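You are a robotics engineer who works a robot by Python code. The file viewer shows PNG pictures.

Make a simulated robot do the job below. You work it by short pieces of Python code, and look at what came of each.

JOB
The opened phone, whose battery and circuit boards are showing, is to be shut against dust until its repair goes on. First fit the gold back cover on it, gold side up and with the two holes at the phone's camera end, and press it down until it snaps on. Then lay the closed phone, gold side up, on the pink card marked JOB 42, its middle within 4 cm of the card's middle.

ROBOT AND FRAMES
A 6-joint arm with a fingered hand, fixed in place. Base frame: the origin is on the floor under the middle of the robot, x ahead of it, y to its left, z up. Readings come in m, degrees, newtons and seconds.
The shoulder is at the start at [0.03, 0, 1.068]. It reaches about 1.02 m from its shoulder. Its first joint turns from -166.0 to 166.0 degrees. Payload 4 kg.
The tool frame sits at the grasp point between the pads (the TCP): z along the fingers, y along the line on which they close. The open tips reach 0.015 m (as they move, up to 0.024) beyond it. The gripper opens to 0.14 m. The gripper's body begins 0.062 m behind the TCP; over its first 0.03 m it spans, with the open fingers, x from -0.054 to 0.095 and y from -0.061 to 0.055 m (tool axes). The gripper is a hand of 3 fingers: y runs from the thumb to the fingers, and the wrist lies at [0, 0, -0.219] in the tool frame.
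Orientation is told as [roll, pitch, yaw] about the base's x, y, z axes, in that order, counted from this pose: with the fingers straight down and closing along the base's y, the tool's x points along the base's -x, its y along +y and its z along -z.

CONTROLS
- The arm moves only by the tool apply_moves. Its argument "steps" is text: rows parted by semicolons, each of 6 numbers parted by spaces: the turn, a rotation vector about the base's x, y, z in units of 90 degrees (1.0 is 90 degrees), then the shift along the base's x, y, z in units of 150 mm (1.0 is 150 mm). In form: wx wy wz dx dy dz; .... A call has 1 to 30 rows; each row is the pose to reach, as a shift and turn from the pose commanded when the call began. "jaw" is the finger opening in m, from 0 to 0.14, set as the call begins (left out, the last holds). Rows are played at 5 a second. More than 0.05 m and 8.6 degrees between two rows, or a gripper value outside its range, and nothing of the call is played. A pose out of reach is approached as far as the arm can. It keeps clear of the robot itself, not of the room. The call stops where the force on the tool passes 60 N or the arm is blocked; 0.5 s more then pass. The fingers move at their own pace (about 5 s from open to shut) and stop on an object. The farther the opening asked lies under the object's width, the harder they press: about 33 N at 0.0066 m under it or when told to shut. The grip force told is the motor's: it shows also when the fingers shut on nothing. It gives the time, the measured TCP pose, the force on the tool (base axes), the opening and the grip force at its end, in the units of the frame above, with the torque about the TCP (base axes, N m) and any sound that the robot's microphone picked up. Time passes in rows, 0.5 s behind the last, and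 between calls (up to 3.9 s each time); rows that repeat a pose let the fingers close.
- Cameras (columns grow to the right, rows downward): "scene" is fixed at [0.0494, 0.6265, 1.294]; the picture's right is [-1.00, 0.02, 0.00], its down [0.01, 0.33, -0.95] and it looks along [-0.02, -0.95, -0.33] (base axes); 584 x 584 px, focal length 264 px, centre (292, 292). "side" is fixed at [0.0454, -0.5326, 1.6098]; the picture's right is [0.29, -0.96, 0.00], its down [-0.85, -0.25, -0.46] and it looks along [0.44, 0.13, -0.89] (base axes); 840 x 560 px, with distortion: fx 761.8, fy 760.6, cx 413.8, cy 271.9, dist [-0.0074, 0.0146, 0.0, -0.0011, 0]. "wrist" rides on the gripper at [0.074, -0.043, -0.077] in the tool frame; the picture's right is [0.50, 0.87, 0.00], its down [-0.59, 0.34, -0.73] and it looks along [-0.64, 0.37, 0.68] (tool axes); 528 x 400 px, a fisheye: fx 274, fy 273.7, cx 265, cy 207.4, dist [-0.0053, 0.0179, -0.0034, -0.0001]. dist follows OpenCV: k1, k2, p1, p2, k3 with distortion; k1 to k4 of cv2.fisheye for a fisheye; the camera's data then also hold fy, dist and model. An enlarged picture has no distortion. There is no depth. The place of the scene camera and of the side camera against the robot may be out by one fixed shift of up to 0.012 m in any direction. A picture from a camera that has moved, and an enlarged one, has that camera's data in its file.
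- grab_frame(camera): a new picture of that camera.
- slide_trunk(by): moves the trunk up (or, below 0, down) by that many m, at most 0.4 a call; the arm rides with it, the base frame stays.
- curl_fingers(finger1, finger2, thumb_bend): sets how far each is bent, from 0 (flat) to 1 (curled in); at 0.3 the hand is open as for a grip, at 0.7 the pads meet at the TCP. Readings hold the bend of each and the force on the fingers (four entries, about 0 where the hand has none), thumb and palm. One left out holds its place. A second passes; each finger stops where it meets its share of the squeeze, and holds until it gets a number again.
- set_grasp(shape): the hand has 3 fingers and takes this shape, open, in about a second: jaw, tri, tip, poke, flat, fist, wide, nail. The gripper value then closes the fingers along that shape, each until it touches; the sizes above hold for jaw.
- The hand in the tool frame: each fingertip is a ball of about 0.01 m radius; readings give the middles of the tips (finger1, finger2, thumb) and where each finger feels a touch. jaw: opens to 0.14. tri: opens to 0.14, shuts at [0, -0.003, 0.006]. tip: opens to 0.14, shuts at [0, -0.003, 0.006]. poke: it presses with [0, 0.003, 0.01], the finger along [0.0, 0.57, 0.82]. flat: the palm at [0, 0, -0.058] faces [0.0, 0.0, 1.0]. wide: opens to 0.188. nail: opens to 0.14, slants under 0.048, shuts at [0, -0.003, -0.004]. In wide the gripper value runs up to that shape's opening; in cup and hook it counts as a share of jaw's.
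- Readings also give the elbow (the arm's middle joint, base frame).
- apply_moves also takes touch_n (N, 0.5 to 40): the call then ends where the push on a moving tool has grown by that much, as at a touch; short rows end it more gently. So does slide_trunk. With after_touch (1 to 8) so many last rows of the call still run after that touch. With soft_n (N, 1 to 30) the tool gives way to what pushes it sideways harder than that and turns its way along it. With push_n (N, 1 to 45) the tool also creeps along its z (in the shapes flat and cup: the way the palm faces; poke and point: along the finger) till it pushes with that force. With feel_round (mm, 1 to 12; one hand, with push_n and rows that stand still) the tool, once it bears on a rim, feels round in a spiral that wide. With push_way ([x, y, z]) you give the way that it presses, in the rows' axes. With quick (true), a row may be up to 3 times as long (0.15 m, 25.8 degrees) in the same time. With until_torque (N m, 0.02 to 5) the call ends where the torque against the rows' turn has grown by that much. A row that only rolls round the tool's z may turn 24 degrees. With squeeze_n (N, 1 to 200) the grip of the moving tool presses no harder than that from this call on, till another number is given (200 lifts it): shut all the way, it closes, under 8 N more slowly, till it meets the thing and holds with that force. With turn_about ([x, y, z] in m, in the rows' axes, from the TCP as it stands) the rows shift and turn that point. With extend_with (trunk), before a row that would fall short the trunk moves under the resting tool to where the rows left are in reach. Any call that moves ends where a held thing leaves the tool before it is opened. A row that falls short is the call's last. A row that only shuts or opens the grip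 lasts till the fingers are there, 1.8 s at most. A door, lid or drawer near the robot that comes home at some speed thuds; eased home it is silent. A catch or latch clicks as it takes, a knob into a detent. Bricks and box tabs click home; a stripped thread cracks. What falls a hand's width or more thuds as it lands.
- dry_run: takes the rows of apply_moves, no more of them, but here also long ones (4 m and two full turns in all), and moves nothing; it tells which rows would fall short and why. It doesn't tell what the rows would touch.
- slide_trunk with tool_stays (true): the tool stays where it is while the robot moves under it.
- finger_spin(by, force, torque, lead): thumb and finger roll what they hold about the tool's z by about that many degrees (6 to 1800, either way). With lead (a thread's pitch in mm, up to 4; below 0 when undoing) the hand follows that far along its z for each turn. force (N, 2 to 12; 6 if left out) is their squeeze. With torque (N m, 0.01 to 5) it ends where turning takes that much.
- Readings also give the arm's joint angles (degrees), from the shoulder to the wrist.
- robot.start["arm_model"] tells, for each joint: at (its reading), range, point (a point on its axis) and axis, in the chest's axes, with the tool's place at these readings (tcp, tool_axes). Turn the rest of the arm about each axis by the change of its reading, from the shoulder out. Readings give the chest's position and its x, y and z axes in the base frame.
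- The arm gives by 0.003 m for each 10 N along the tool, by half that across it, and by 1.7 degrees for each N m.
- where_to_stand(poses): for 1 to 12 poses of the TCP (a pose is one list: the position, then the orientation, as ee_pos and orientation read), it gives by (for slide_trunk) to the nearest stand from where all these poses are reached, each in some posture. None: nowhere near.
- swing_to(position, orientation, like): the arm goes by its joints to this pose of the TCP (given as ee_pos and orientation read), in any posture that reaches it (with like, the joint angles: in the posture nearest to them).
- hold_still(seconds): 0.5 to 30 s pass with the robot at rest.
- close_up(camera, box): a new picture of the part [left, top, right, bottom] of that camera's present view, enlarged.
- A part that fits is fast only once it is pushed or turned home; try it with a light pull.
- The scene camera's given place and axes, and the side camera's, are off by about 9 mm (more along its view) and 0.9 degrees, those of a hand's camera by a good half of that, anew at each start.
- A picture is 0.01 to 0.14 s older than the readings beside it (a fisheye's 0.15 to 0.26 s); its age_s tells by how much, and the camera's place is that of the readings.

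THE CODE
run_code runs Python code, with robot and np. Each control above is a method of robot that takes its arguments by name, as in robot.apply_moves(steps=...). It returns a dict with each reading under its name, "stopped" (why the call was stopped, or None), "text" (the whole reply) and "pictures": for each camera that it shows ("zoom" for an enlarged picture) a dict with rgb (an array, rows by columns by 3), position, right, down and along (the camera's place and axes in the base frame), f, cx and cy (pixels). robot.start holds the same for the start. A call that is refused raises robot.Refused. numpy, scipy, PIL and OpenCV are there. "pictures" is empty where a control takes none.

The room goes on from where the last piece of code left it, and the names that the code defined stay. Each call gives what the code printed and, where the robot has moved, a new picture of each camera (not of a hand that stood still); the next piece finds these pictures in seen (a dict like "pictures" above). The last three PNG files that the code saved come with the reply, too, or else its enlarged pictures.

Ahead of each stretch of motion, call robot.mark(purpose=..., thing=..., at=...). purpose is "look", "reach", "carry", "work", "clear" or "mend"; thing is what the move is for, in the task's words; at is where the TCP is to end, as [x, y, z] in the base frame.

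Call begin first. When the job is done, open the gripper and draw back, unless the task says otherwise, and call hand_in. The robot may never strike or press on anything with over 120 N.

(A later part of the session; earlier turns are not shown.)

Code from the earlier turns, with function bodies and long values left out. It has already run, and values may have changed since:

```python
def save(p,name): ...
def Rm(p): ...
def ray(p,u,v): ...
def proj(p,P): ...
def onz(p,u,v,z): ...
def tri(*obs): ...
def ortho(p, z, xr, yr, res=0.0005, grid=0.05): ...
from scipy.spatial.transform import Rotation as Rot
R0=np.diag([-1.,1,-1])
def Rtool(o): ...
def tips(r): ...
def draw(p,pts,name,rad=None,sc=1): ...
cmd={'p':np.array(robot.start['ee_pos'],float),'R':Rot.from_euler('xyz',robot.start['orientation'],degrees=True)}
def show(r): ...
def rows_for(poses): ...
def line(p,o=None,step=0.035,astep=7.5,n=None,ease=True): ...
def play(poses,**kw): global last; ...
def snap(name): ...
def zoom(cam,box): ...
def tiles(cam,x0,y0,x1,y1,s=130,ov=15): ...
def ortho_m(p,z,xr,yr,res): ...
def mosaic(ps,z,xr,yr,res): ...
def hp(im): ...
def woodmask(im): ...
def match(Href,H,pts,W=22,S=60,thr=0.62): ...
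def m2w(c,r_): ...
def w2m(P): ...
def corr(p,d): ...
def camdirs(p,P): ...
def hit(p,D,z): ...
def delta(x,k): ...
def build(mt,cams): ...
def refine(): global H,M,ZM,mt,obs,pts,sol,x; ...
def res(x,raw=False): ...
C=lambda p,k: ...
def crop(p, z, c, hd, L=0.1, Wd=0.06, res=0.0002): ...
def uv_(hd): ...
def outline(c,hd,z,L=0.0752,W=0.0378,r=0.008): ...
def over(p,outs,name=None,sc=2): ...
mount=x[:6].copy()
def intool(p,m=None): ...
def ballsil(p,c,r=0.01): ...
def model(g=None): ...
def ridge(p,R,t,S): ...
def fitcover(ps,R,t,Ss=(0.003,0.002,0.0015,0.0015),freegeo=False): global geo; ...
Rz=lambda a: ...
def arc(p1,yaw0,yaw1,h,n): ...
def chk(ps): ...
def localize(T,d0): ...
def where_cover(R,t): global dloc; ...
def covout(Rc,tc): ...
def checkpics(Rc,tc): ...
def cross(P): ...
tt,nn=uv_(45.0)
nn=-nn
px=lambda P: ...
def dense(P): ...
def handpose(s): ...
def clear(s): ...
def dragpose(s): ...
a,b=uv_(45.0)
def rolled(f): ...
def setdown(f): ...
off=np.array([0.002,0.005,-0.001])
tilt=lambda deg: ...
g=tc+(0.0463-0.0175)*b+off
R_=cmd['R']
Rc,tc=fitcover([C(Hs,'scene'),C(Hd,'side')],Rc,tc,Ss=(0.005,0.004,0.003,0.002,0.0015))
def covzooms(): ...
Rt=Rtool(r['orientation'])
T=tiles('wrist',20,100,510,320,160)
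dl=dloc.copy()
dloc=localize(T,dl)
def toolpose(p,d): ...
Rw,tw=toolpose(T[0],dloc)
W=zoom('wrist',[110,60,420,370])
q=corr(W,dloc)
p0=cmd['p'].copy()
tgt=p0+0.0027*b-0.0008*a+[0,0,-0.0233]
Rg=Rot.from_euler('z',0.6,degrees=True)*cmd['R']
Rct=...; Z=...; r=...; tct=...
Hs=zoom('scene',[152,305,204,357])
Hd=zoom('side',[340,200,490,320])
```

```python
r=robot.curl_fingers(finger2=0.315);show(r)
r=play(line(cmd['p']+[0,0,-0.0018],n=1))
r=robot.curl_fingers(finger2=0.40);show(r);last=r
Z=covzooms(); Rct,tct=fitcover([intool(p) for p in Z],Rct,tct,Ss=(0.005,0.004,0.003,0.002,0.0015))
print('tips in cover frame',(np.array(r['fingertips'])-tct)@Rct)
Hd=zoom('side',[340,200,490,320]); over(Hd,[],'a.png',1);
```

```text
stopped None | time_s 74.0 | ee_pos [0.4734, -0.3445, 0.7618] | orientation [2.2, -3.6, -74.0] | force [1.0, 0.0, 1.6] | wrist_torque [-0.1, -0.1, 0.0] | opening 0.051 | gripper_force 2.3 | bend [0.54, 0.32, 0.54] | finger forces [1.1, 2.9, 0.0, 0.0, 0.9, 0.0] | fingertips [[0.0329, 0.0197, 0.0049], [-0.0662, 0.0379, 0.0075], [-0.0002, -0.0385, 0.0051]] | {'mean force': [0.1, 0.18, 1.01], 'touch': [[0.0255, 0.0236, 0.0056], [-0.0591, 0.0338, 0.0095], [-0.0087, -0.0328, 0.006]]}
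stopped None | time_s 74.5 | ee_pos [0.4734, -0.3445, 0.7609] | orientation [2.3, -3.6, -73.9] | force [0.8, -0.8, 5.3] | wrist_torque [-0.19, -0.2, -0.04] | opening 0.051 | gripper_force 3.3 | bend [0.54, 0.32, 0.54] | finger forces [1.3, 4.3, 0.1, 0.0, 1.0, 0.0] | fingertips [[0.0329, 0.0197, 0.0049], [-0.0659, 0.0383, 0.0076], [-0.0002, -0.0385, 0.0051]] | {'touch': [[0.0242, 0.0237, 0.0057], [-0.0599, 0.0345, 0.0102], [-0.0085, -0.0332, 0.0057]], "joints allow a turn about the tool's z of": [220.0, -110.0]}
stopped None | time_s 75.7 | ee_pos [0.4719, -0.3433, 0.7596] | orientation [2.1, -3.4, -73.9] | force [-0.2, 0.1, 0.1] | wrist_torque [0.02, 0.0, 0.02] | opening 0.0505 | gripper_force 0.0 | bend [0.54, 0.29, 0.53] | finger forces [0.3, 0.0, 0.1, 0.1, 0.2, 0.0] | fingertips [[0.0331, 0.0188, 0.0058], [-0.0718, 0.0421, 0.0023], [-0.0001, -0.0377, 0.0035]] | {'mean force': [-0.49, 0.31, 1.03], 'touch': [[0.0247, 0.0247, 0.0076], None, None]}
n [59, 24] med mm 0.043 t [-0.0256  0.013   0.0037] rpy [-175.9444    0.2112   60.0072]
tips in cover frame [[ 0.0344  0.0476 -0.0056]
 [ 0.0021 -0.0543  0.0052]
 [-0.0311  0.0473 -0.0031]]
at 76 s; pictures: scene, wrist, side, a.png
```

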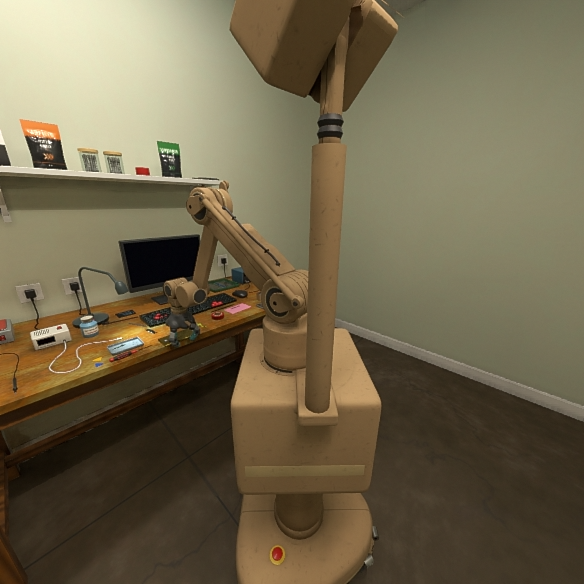

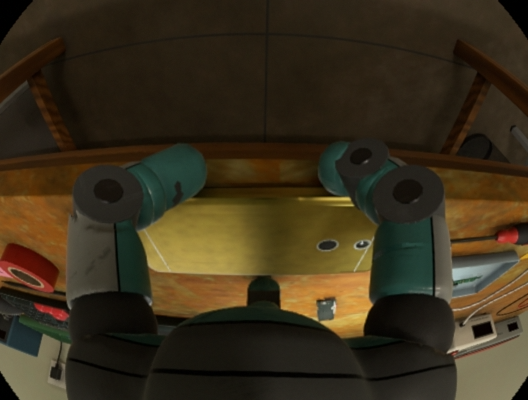

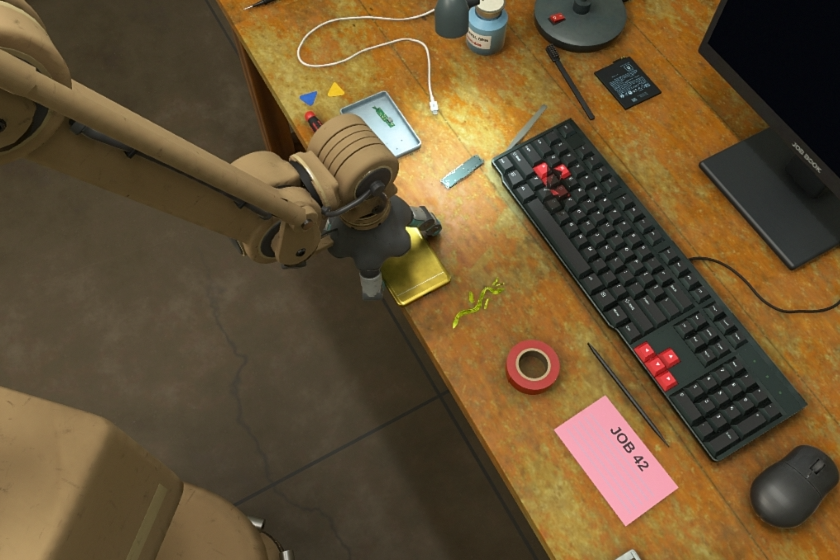

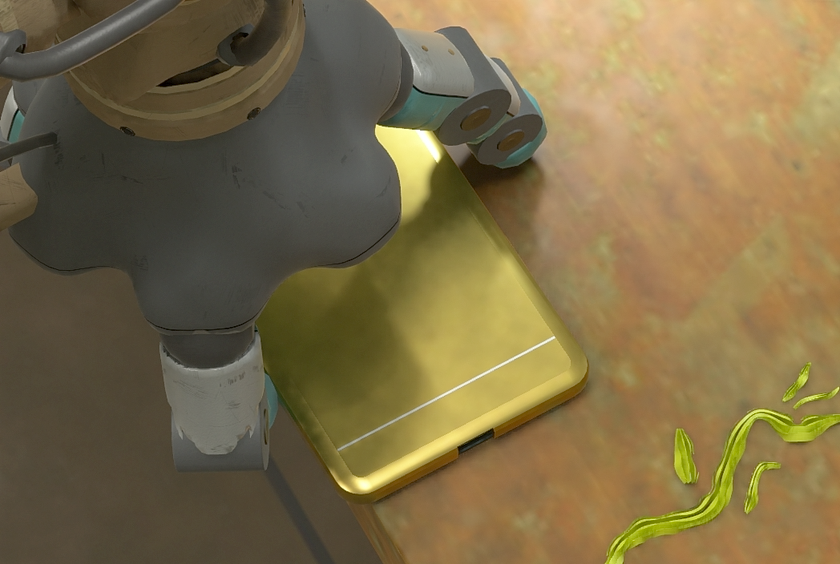

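```python
r=robot.hold_still(seconds=1.5);show(r);last=r
Z=covzooms(); Rct,tct=fitcover([intool(p) for p in Z],Rct,tct,Ss=(0.005,0.004,0.003,0.002,0.0015))
print('tips in cover frame',(np.array(r['fingertips'])-tct)@Rct)
Hd=zoom('side',[340,200,490,320]); over(Hd,[],'a.png',1);
```

```text
stopped None | time_s 77.2 | ee_pos [0.4719, -0.3434, 0.7596] | orientation [2.1, -3.4, -73.9] | force [0.7, 0.4, -0.6] | wrist_torque [-0.01, 0.01, -0.03] | opening 0.0514 | gripper_force 0.2 | bend [0.54, 0.29, 0.54] | finger forces [0.1, 0.1, 0.1, 0.0, 0.1, 0.0] | fingertips [[0.0331, 0.0188, 0.0058], [-0.0718, 0.0421, 0.0023], [0.0003, -0.0381, 0.0055]] | {'mean force': [-0.16, 0.25, -0.07]}
n [61, 23] med mm 0.043 t [-0.0261  0.0132  0.0037] rpy [-175.9747    0.2047   60.0069]
tips in cover frame [[ 0.0345  0.0482 -0.0056]
 [ 0.0022 -0.0538  0.0052]
 [-0.0312  0.0483 -0.0051]]
at 77 s; pictures: scene, wrist, side, a.png
```

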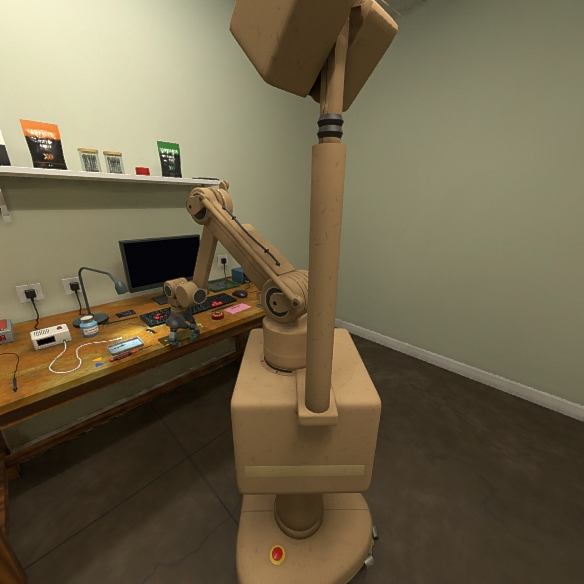

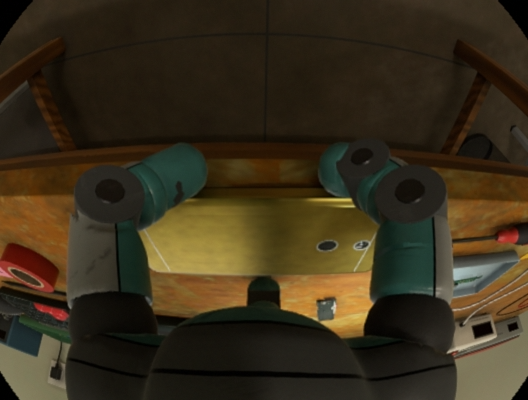

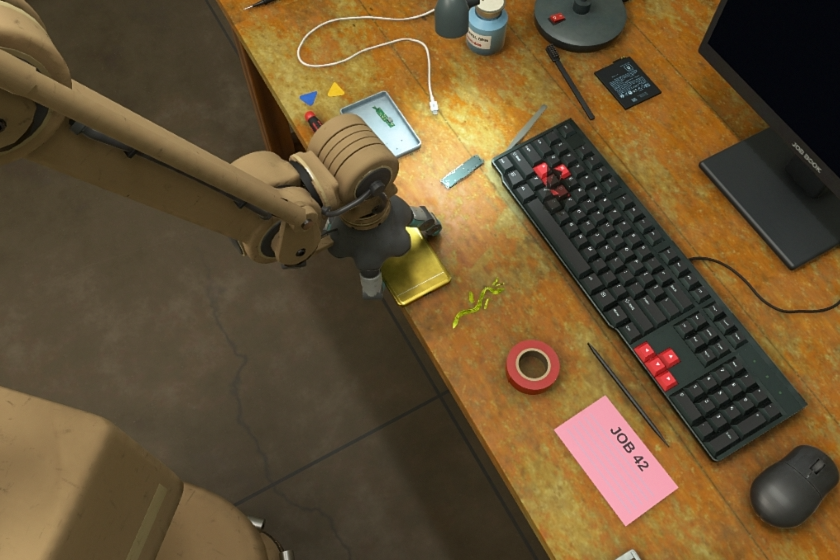

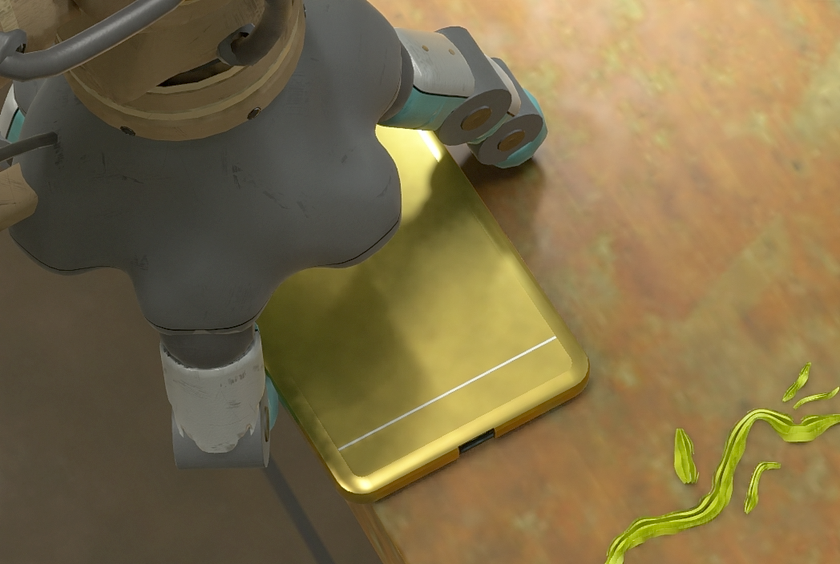

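```python
r=robot.curl_fingers(finger2=0.42);show(r);last=r
Z=covzooms(); Rct,tct=fitcover([intool(p) for p in Z],Rct,tct,Ss=(0.005,0.004,0.003,0.002,0.0015))
print('tips in cover frame',(np.array(r['fingertips'])-tct)@Rct)
Hd=zoom('side',[340,200,490,320]); over(Hd,[],'a.png',1);
```

```text
stopped None | time_s 78.4 | ee_pos [0.472, -0.3436, 0.76] | orientation [2.2, -3.6, -73.9] | force [-0.3, -1.5, 1.9] | wrist_torque [-0.12, -0.05, 0.0] | opening 0.0526 | gripper_force 10.1 | bend [0.54, 0.34, 0.54] | finger forces [4.7, 11.1, 0.0, 0.0, 4.6, 0.1] | fingertips [[0.0344, 0.0191, 0.0055], [-0.0643, 0.0368, 0.0064], [-0.0001, -0.0391, 0.0064]] | {'mean force': [0.74, -0.46, 1.08], 'touch': [[0.0266, 0.0239, 0.0057], [-0.0591, 0.034, 0.0078], [-0.0077, -0.0352, 0.0057]]}
n [63, 23] med mm 0.053 t [-0.0242  0.0119  0.0041] rpy [-175.8762    0.1895   59.9347]
tips in cover frame [[ 0.0355  0.0469 -0.0049]
 [ 0.0014 -0.0472  0.0011]
 [-0.0321  0.0461 -0.0055]]
at 78 s; pictures: scene, wrist, side, a.png
```

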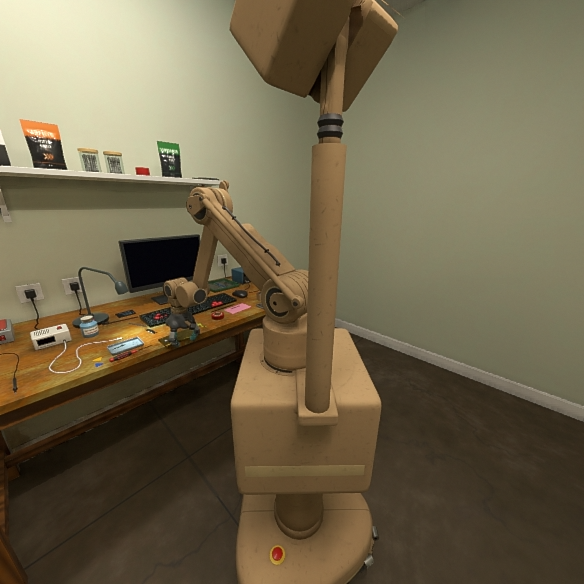

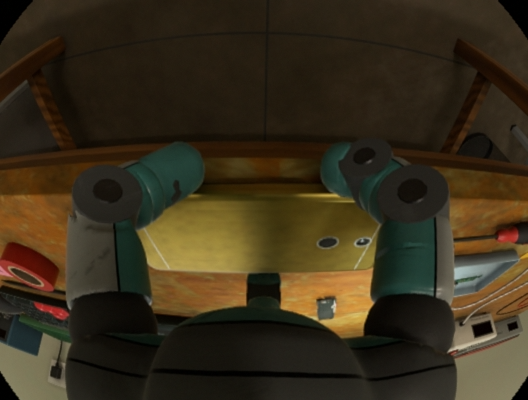

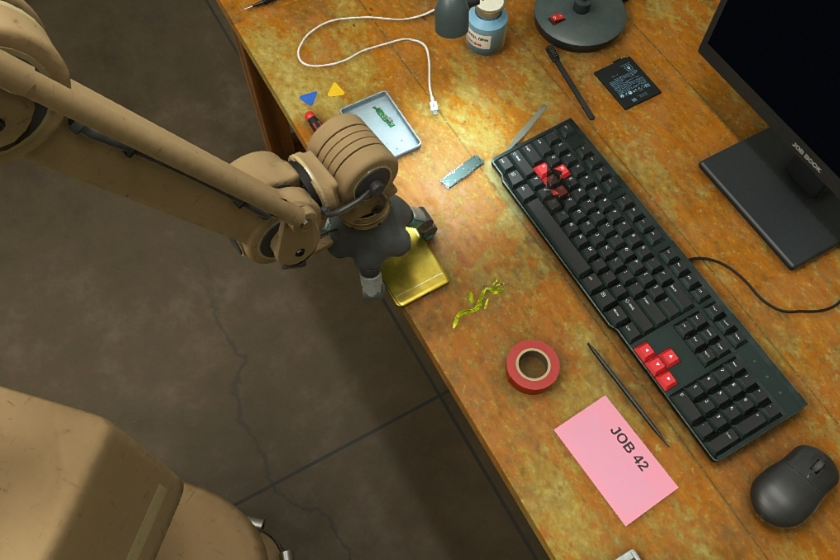

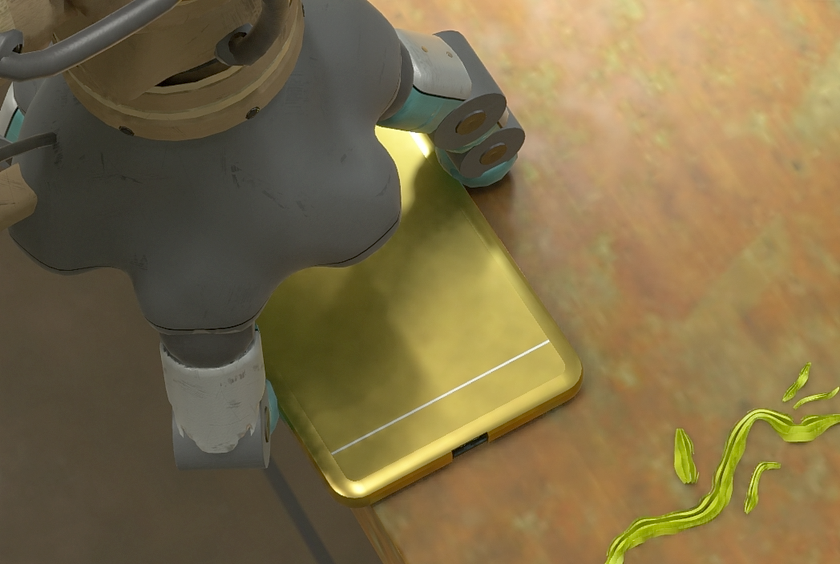

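```python
robot.mark(purpose='carry',thing='closed phone',at=[0.276,-0.646,0.768])
p0=cmd['p'].copy();R_=cmd['R']
r=play([(p0+[0,0,d],R_) for d in (0.001,0.003,0.0055,0.008)])
Z=covzooms(); Rct,tct=fitcover([intool(p) for p in Z],Rct,tct,Ss=(0.005,0.004,0.003,0.002,0.0015))
print('tips in cover frame',(np.array(r['fingertips'])-tct)@Rct)
Hs=zoom('scene',[152,305,204,357]); over(C(Hs,'scene'),[],'b.png',2);
```

```text
stopped None | time_s 79.6 | ee_pos [0.4733, -0.3435, 0.7672] | orientation [2.0, -3.3, -73.8] | force [-0.2, 0.1, -1.5] | wrist_torque [0.02, 0.02, 0.03] | opening 0.0526 | gripper_force 9.7 | bend [0.54, 0.34, 0.54] | finger forces [5.2, 9.3, 0.0, 0.0, 4.8, 0.1] | fingertips [[0.0344, 0.0191, 0.0055], [-0.0643, 0.0368, 0.0064], [-0.0001, -0.0391, 0.0064]] | {'touch': [[0.0272, 0.024, 0.006], [-0.0569, 0.0328, 0.0079], [-0.0063, -0.0351, 0.0066]], "joints allow a turn about the tool's z of": [220.0, -110.0]}
n [63, 22] med mm 0.049 t [-0.0242  0.0119  0.0046] rpy [-175.4613    0.853    59.9551]
tips in cover frame [[ 0.0355  0.0468 -0.0052]
 [ 0.0014 -0.0472  0.0019]
 [-0.0321  0.0461 -0.005 ]]
at 80 s; pictures: scene, wrist, side, b.png
```

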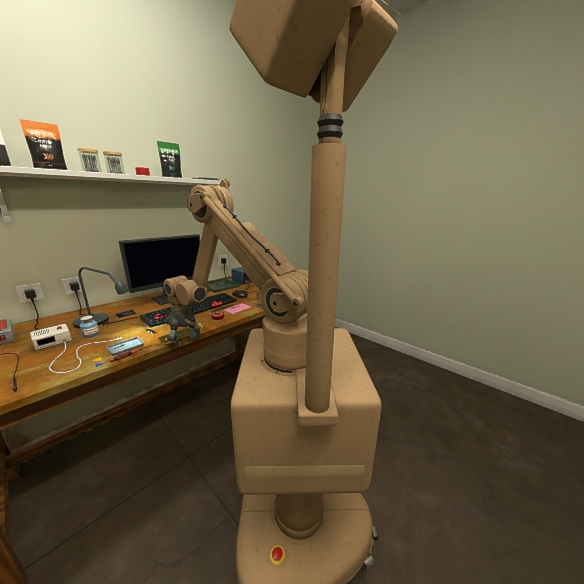

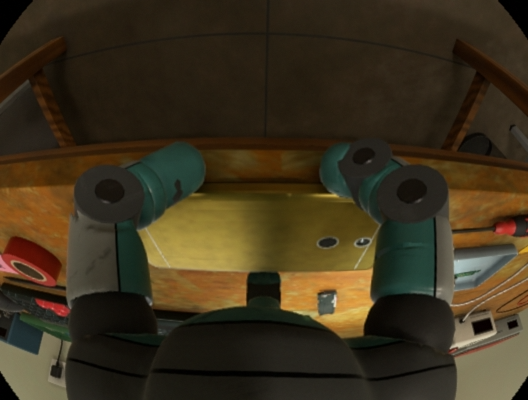

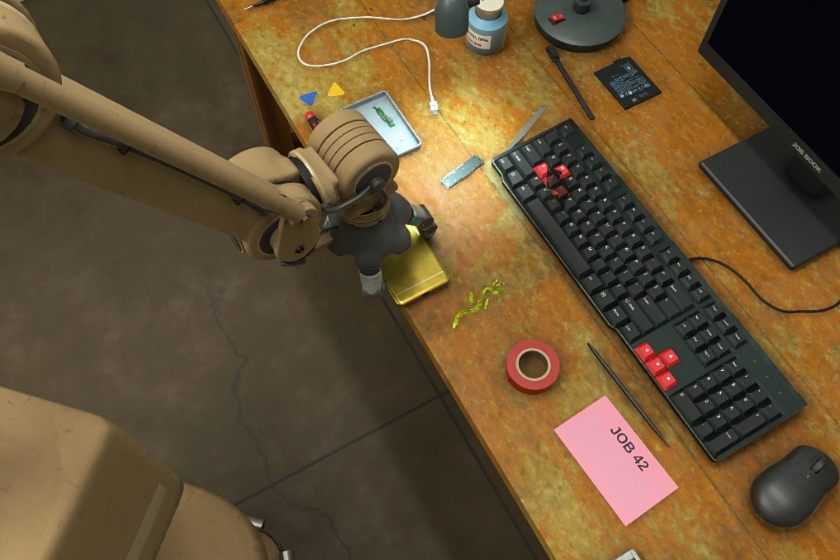

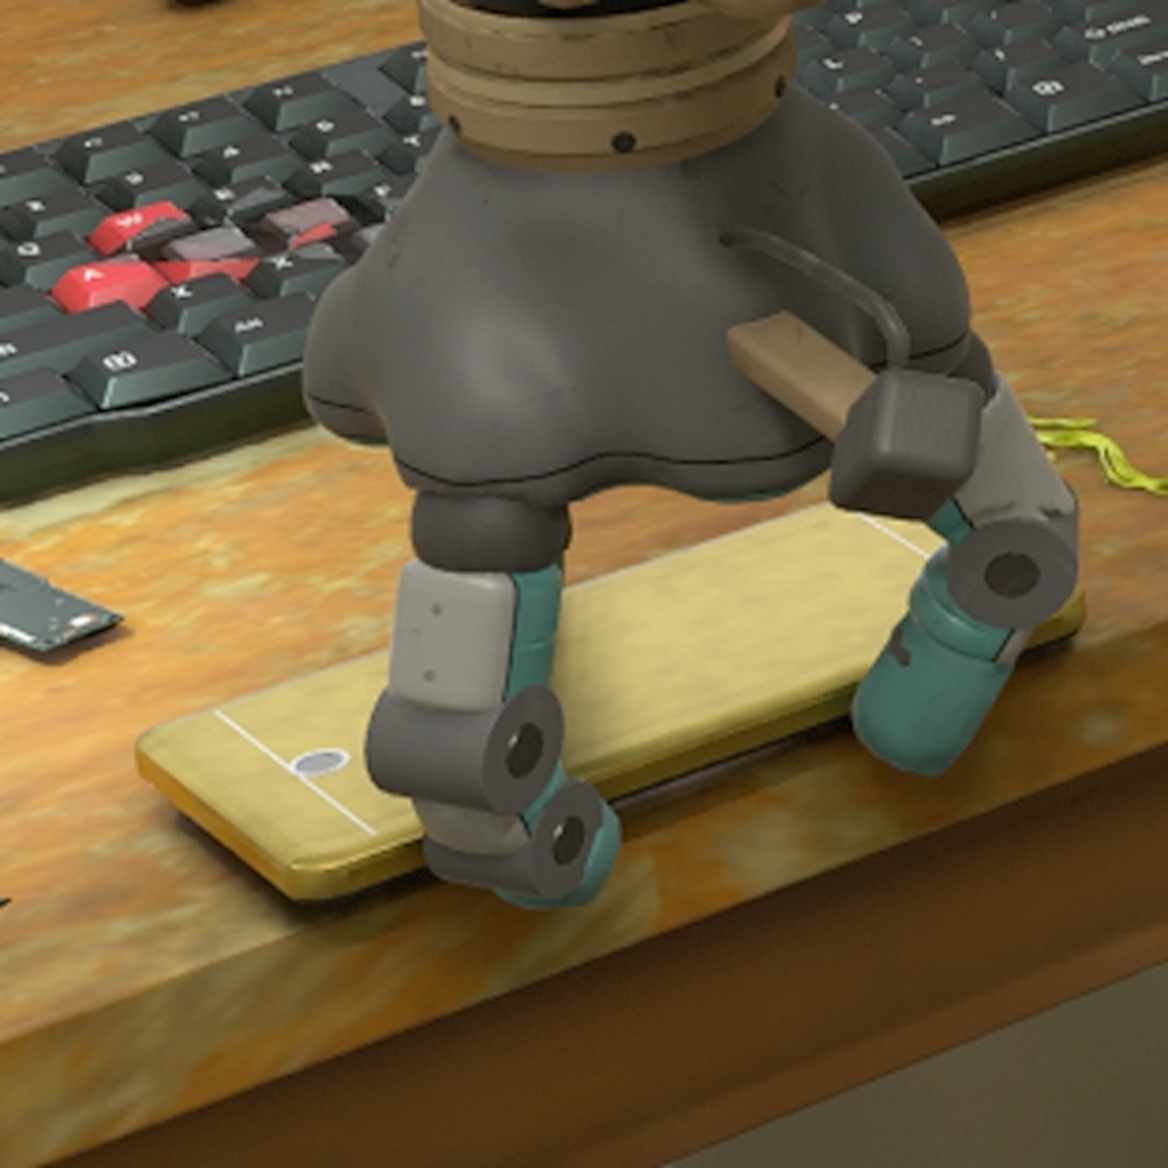

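```python
p0=cmd['p'].copy()
r=play([(p0+[0,0,z_]+d_*nn-s_*tt,R_) for z_,d_,s_ in ((0.003,0,0),(0.007,0.002,0.001),(0.010,0.008,0.004),(0.012,0.016,0.009),(0.013,0.021,0.013))])
Z=covzooms(); Rct,tct=fitcover([intool(p) for p in Z],Rct,tct,Ss=(0.005,0.004,0.003,0.002,0.0015))
print('tips in cover frame',(np.array(r['fingertips'])-tct)@Rct)
Sc=zoom('side',[500,380,780,560]); q=C(Sc,'side')
card=np.array([0.3035,-0.6803,0.75]); ca,cb=uv_(48.6); goal=card+0.012*cb
over(q,[outline(goal,48.6,0.752)]+[ballsil(q,goal+e[0]*ca+e[1]*cb+[0,0,0.01],0.011) for e in ((0,-0.053),(0.035,0.05),(-0.035,0.05))],'a.png',1.3)
Sn=zoom('scene',[222,265,282,325]); over(Sn,[],'b.png',1.5);
```

```text
stopped None | time_s 81.3 | ee_pos [0.4779, -0.368, 0.779] | orientation [2.0, -3.3, -73.8] | force [0.1, -0.4, -1.0] | wrist_torque [0.06, 0.01, 0.0] | opening 0.0526 | gripper_force 9.3 | bend [0.54, 0.34, 0.54] | finger forces [5.1, 9.4, 0.0, 0.1, 4.7, 0.1] | fingertips [[0.0344, 0.0191, 0.0055], [-0.0643, 0.0368, 0.0064], [-0.0001, -0.0391, 0.0064]] | {'touch': [[0.027, 0.0237, 0.0055], [-0.0569, 0.0333, 0.0078], [-0.0065, -0.035, 0.007]], "joints allow a turn about the tool's z of": [220.0, -110.0]}
n [63, 22] med mm 0.051 t [-0.0242  0.0119  0.0046] rpy [-175.4686    0.8555   59.9573]
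tips in cover frame [[ 0.0355  0.0468 -0.0051]
 [ 0.0014 -0.0472  0.0019]
 [-0.0321  0.0461 -0.005 ]]
at 81 s; pictures: scene, wrist, side, a.png, b.png
```

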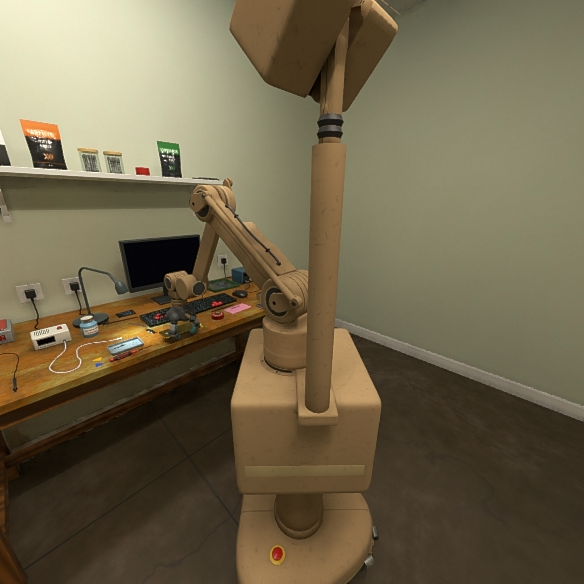

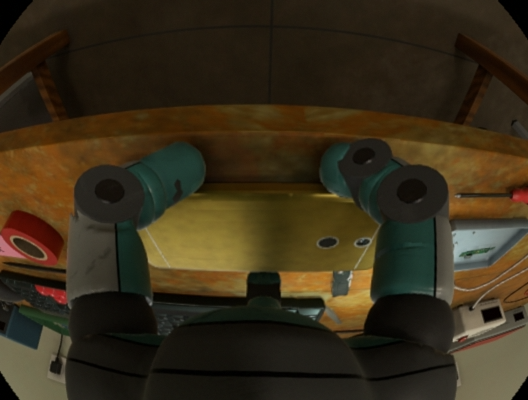

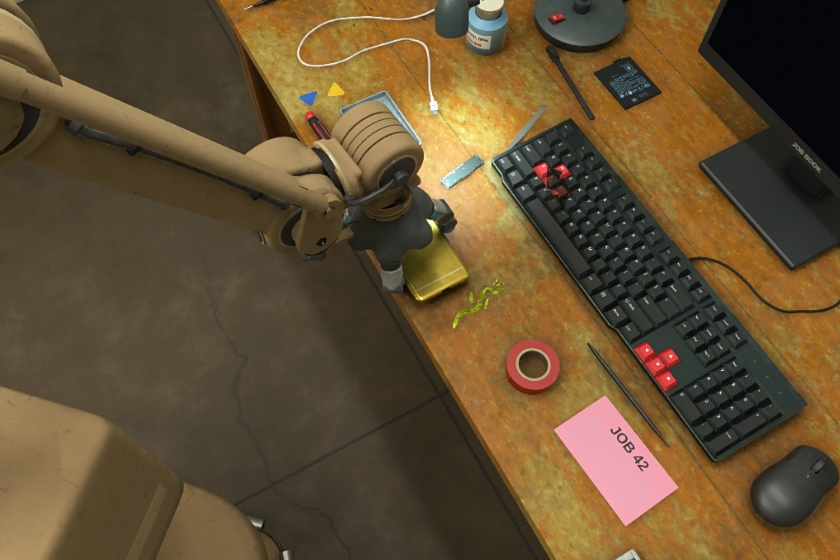

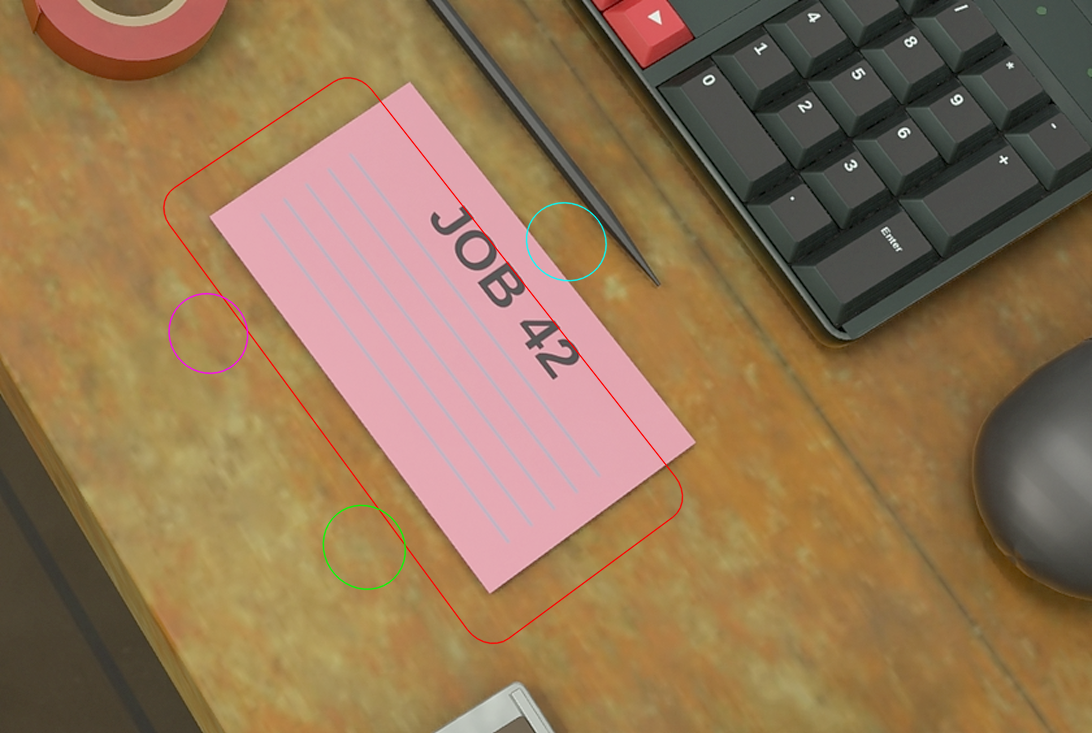

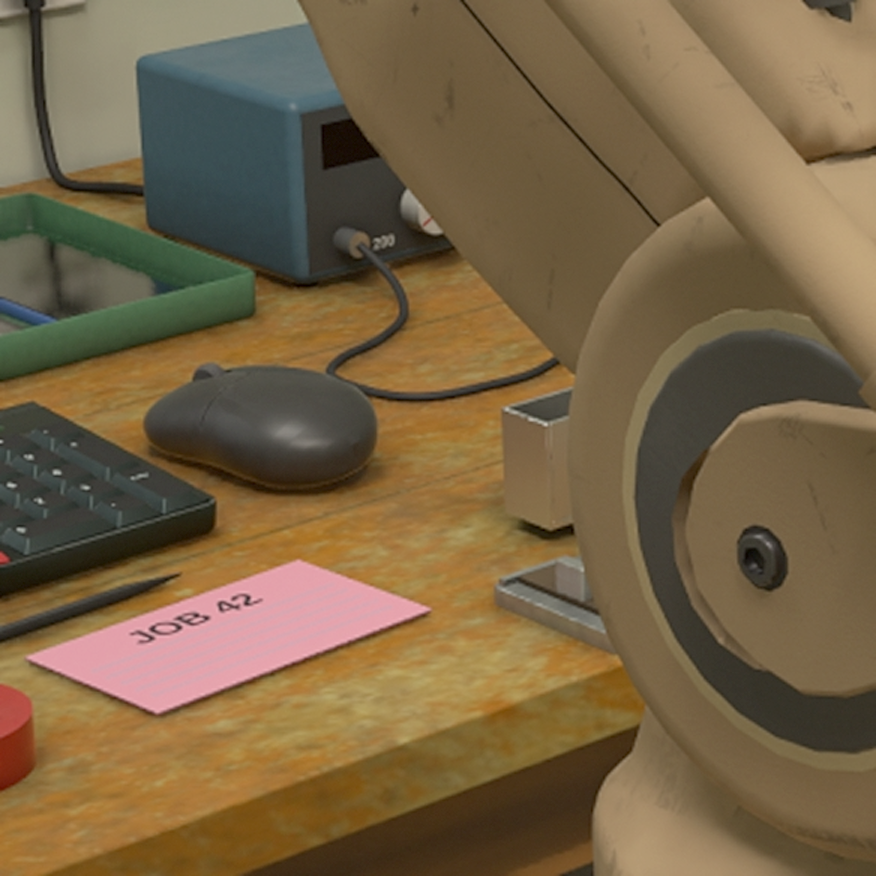

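```python
from math import comb
goal=card+0.013*cb+0.005*ca
Rf=Rot.from_rotvec(np.radians(0.6)*ca)*Rot.from_euler('z',-71.4,degrees=True)
pf=goal-(Rf.as_matrix()@R0)@tct+[-0.0005,0.0035,0]; pf[2]=0.774
p0=cmd['p'].copy(); w=(Rf*cmd['R'].inv()).as_rotvec(); h=0.812
B=[p0,np.array([*(p0+0.1*(pf-p0))[:2],h]),np.array([*(p0+0.4*(pf-p0))[:2],h-0.005]),np.array([*(p0+0.9*(pf-p0))[:2],h-0.005]),np.array([*pf[:2],h]),pf]
ps=[];n=24
for k in range(1,n+1):
    t=k/n; t=0.45*t+0.55*(3*t*t-2*t**3); W_=[comb(5,i)*t**i*(1-t)**(5-i) for i in range(6)]
    ps.append((sum(x_*y_ for x_,y_ in zip(W_,B)),Rot.from_rotvec(w*t)*cmd['R']))
print(chk(ps),pf)
worst=1
for p,Rq in ps:
    Rt=Rq.as_matrix()@R0
    P=np.vstack([(np.array([[i,j,-0.0087] for i in np.linspace(-.075,.075,16) for j in np.linspace(-.038,.038,9)])@Rct.T+tct),np.array(last['fingertips'])+[0,0,0.012]])@Rt.T+p
    near=np.linalg.norm(P[:,:2]-[0.381,-0.565],axis=1)<0.043
    if near.any(): worst=min(worst,P[near,2].min()-0.769)
print('over the roll',worst); assert worst>0.006
robot.mark(purpose='carry',thing='closed phone',at=[float(pf[0]),float(pf[1]),0.767])
r=play(ps)
Z=covzooms(); Rct,tct=fitcover([intool(p) for p in Z],Rct,tct,Ss=(0.005,0.004,0.003,0.002,0.0015))
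Hs=zoom('scene',[216,282,264,330]); over(C(Hs,'scene'),[outline(goal,48.6,0.752)],'b.png',2)
Hd=zoom('side',[500,380,780,560]); over(C(Hd,'side'),[outline(goal,48.6,0.752)],'a.png',1.3);
```

```text
(np.float64(0.027415882557819748), np.float64(0.27769444187616227)) [ 0.2776 -0.6454  0.774 ]
over the roll 0.015715377322955915
stopped None | time_s 86.7 | ee_pos [0.2755, -0.645, 0.7735] | orientation [-0.2, 0.4, -71.6] | force [-0.3, -0.4, -1.3] | wrist_torque [0.04, 0.06, 0.0] | opening 0.0526 | gripper_force 9.7 | bend [0.54, 0.34, 0.54] | finger forces [5.2, 9.4, 0.1, 0.1, 4.7, 0.1] | fingertips [[0.0344, 0.0191, 0.0055], [-0.0643, 0.0368, 0.0064], [-0.0001, -0.0391, 0.0064]] | {'touch': [[0.0273, 0.0243, 0.0066], [-0.0572, 0.0326, 0.0069], [-0.0073, -0.0343, 0.0068]], "joints allow a turn about the tool's z of": [260.0, -80.0]}
n [64, 23] med mm 0.057 t [-0.0242  0.0119  0.0046] rpy [-175.4919    0.8824   60.0095]
at 87 s; pictures: scene, wrist, side, b.png, a.png
```

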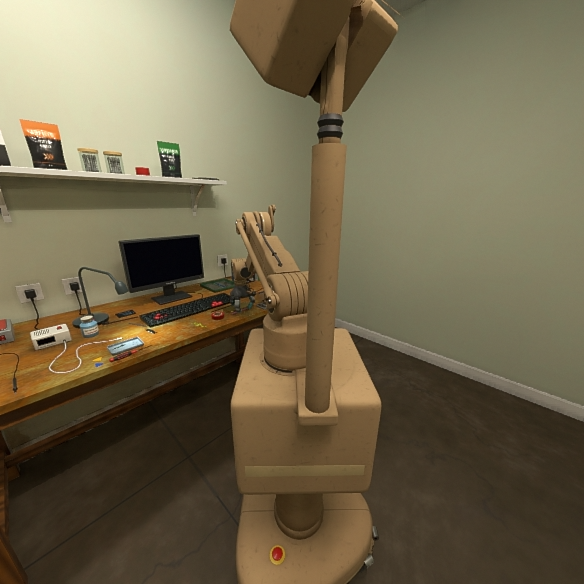

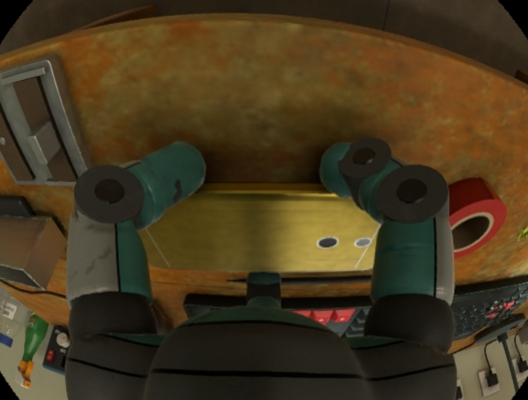

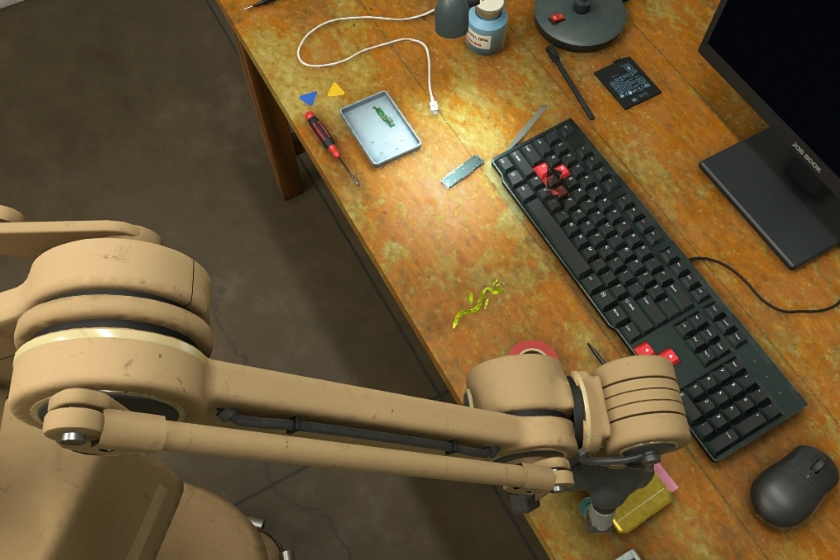

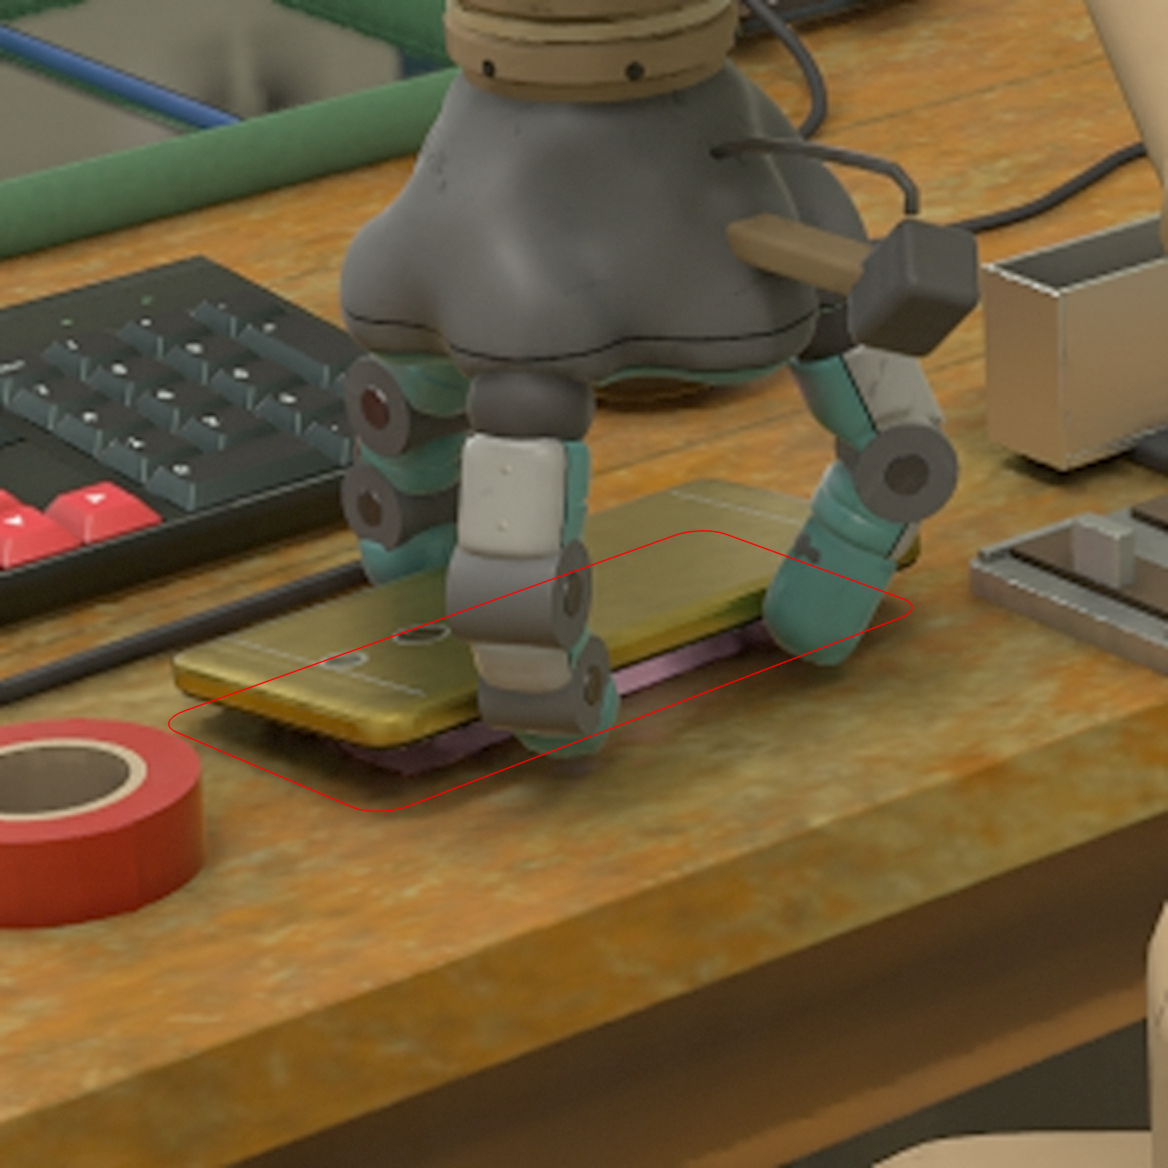

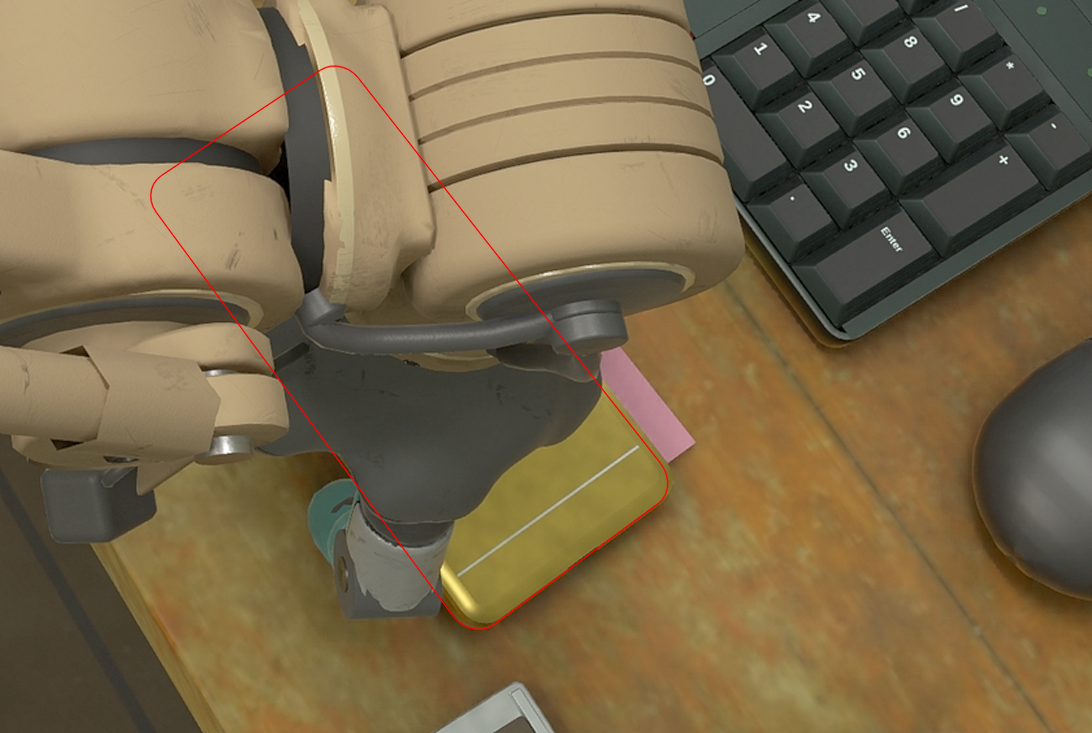

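```python
p0=cmd['p'].copy();R_=cmd['R']
r=play([(p0+[0,0,-d],R_) for d in (0.002,0.004,0.0055,0.007,0.0085,0.010)],touch_n=3)
Hs=zoom('scene',[216,282,264,330]); over(C(Hs,'scene'),[outline(goal,48.6,0.752)],'b.png',2);
```

```text
stopped stopped in row 5: the force on the tool changed by as much as was asked; the commanded pose now lies on the row's line, as far along as the tool got | time_s 88.3 | ee_pos [0.2781, -0.644, 0.7676] | orientation [-0.2, 0.4, -71.5] | force [-0.3, -0.3, -0.4] | wrist_torque [0.05, -0.01, 0.02] | opening 0.0524 | gripper_force 10.8 | bend [0.53, 0.34, 0.53] | finger forces [6.1, 10.1, 0.1, 0.0, 4.9, 0.1] | fingertips [[0.0343, 0.0202, 0.0062], [-0.0643, 0.0368, 0.0064], [-0.0001, -0.0387, 0.004]] | {'touch': [[0.0274, 0.0244, 0.0083], [-0.0575, 0.0334, 0.0073], [-0.0072, -0.0345, 0.006]], "joints allow a turn about the tool's z of": [260.0, -80.0], 'stopped in row 5': "the force on the tool changed by as much as was asked; the commanded pose now lies on the row's line, as far along as the tool got"}
at 88 s; pictures: scene, wrist, side, b.png
```

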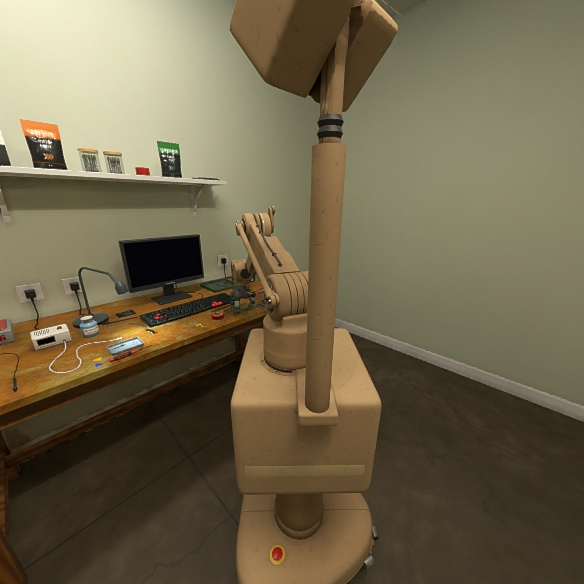

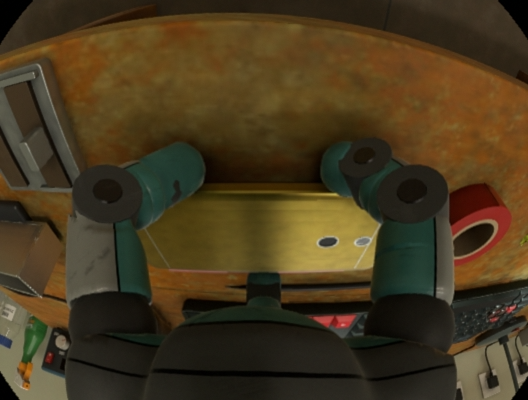

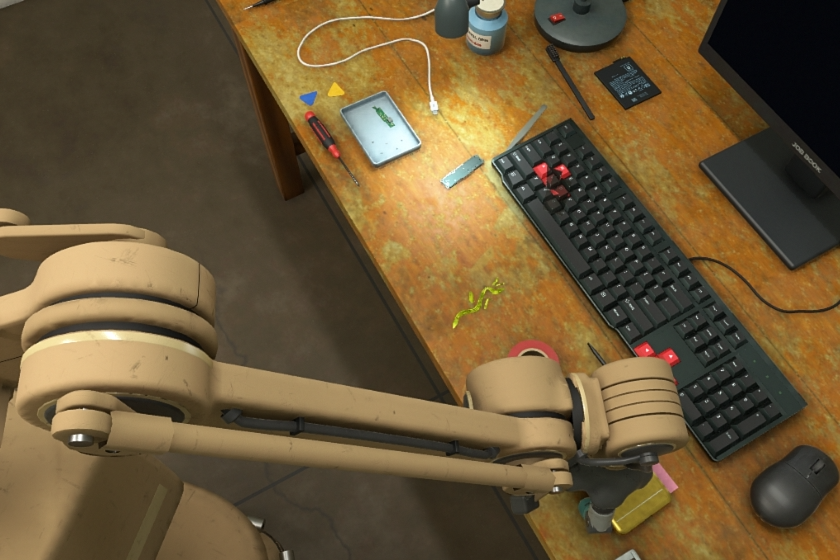

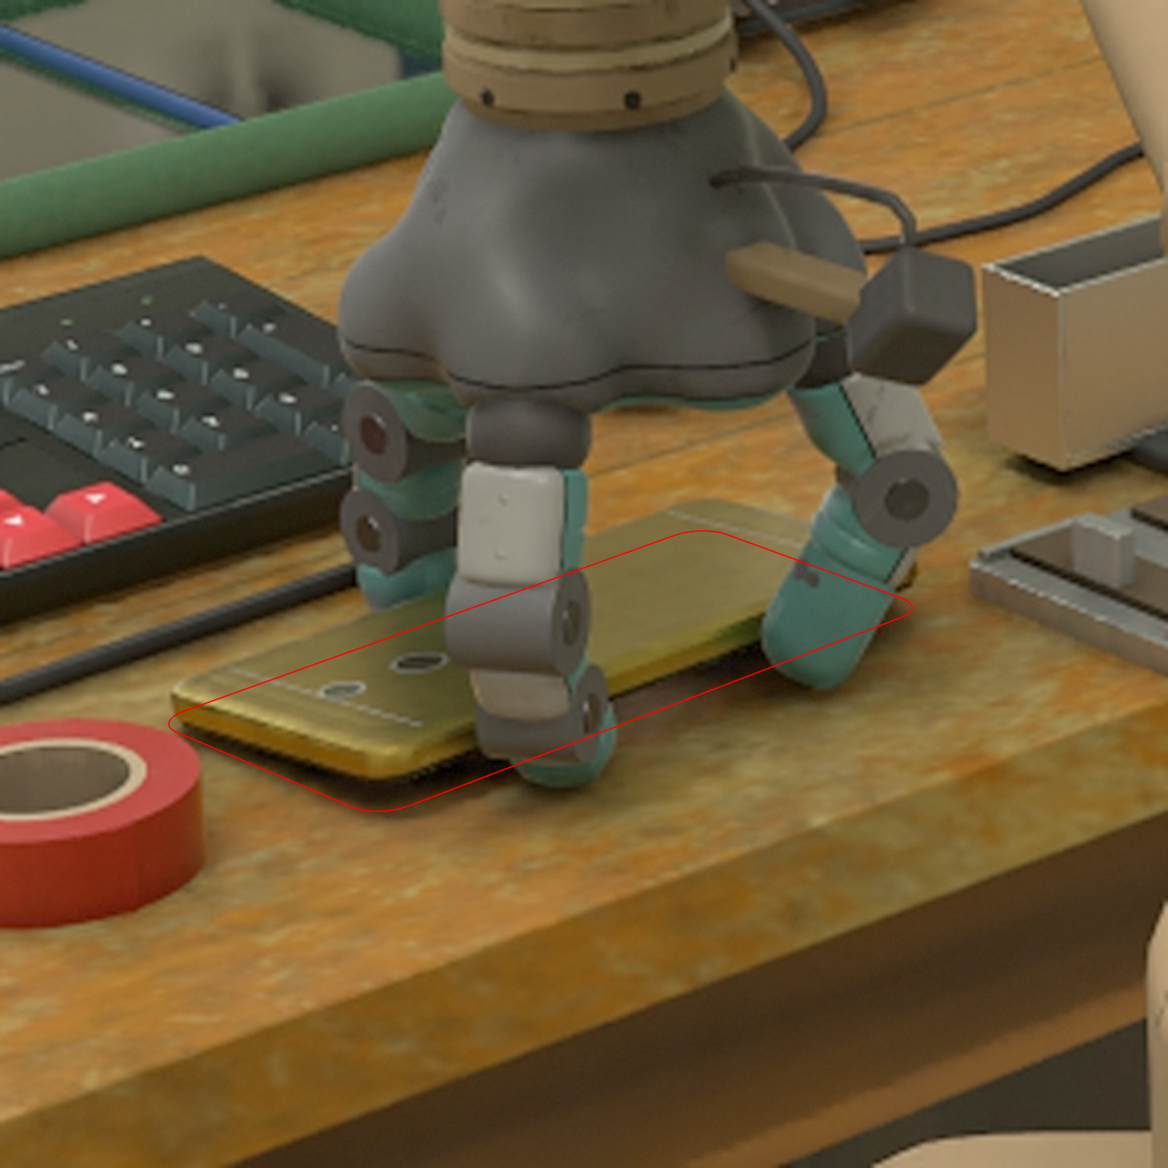

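```python
robot.mark(purpose='clear',thing='closed phone',at=[0.27,-0.52,0.93])
r=robot.curl_fingers(finger1=0.46,finger2=0.305,thumb_bend=0.46);show(r);last=r
Hs=zoom('scene',[216,282,264,330]); over(C(Hs,'scene'),[outline(goal,48.6,0.752)],'b.png',2);
```

```text
stopped None | time_s 89.6 | ee_pos [0.2779, -0.6441, 0.7676] | orientation [-0.1, 0.4, -71.6] | force [-0.3, 0.4, 1.0] | wrist_torque [0.03, 0.01, -0.03] | opening 0.0738 | gripper_force 1.2 | bend [0.46, 0.23, 0.48] | finger forces [0.4, 0.1, 0.0, 0.0, 0.4, 0.0] | fingertips [[0.0456, 0.0263, 0.0062], [-0.0757, 0.0441, 0.0011], [0.0005, -0.05, 0.0064]] | {'mean force': [0.03, 0.31, 1.77], 'touch': [[0.0426, 0.0312, 0.018], None, [-0.0085, -0.0452, 0.0077]]}
at 90 s; pictures: scene, wrist, side, b.png
```

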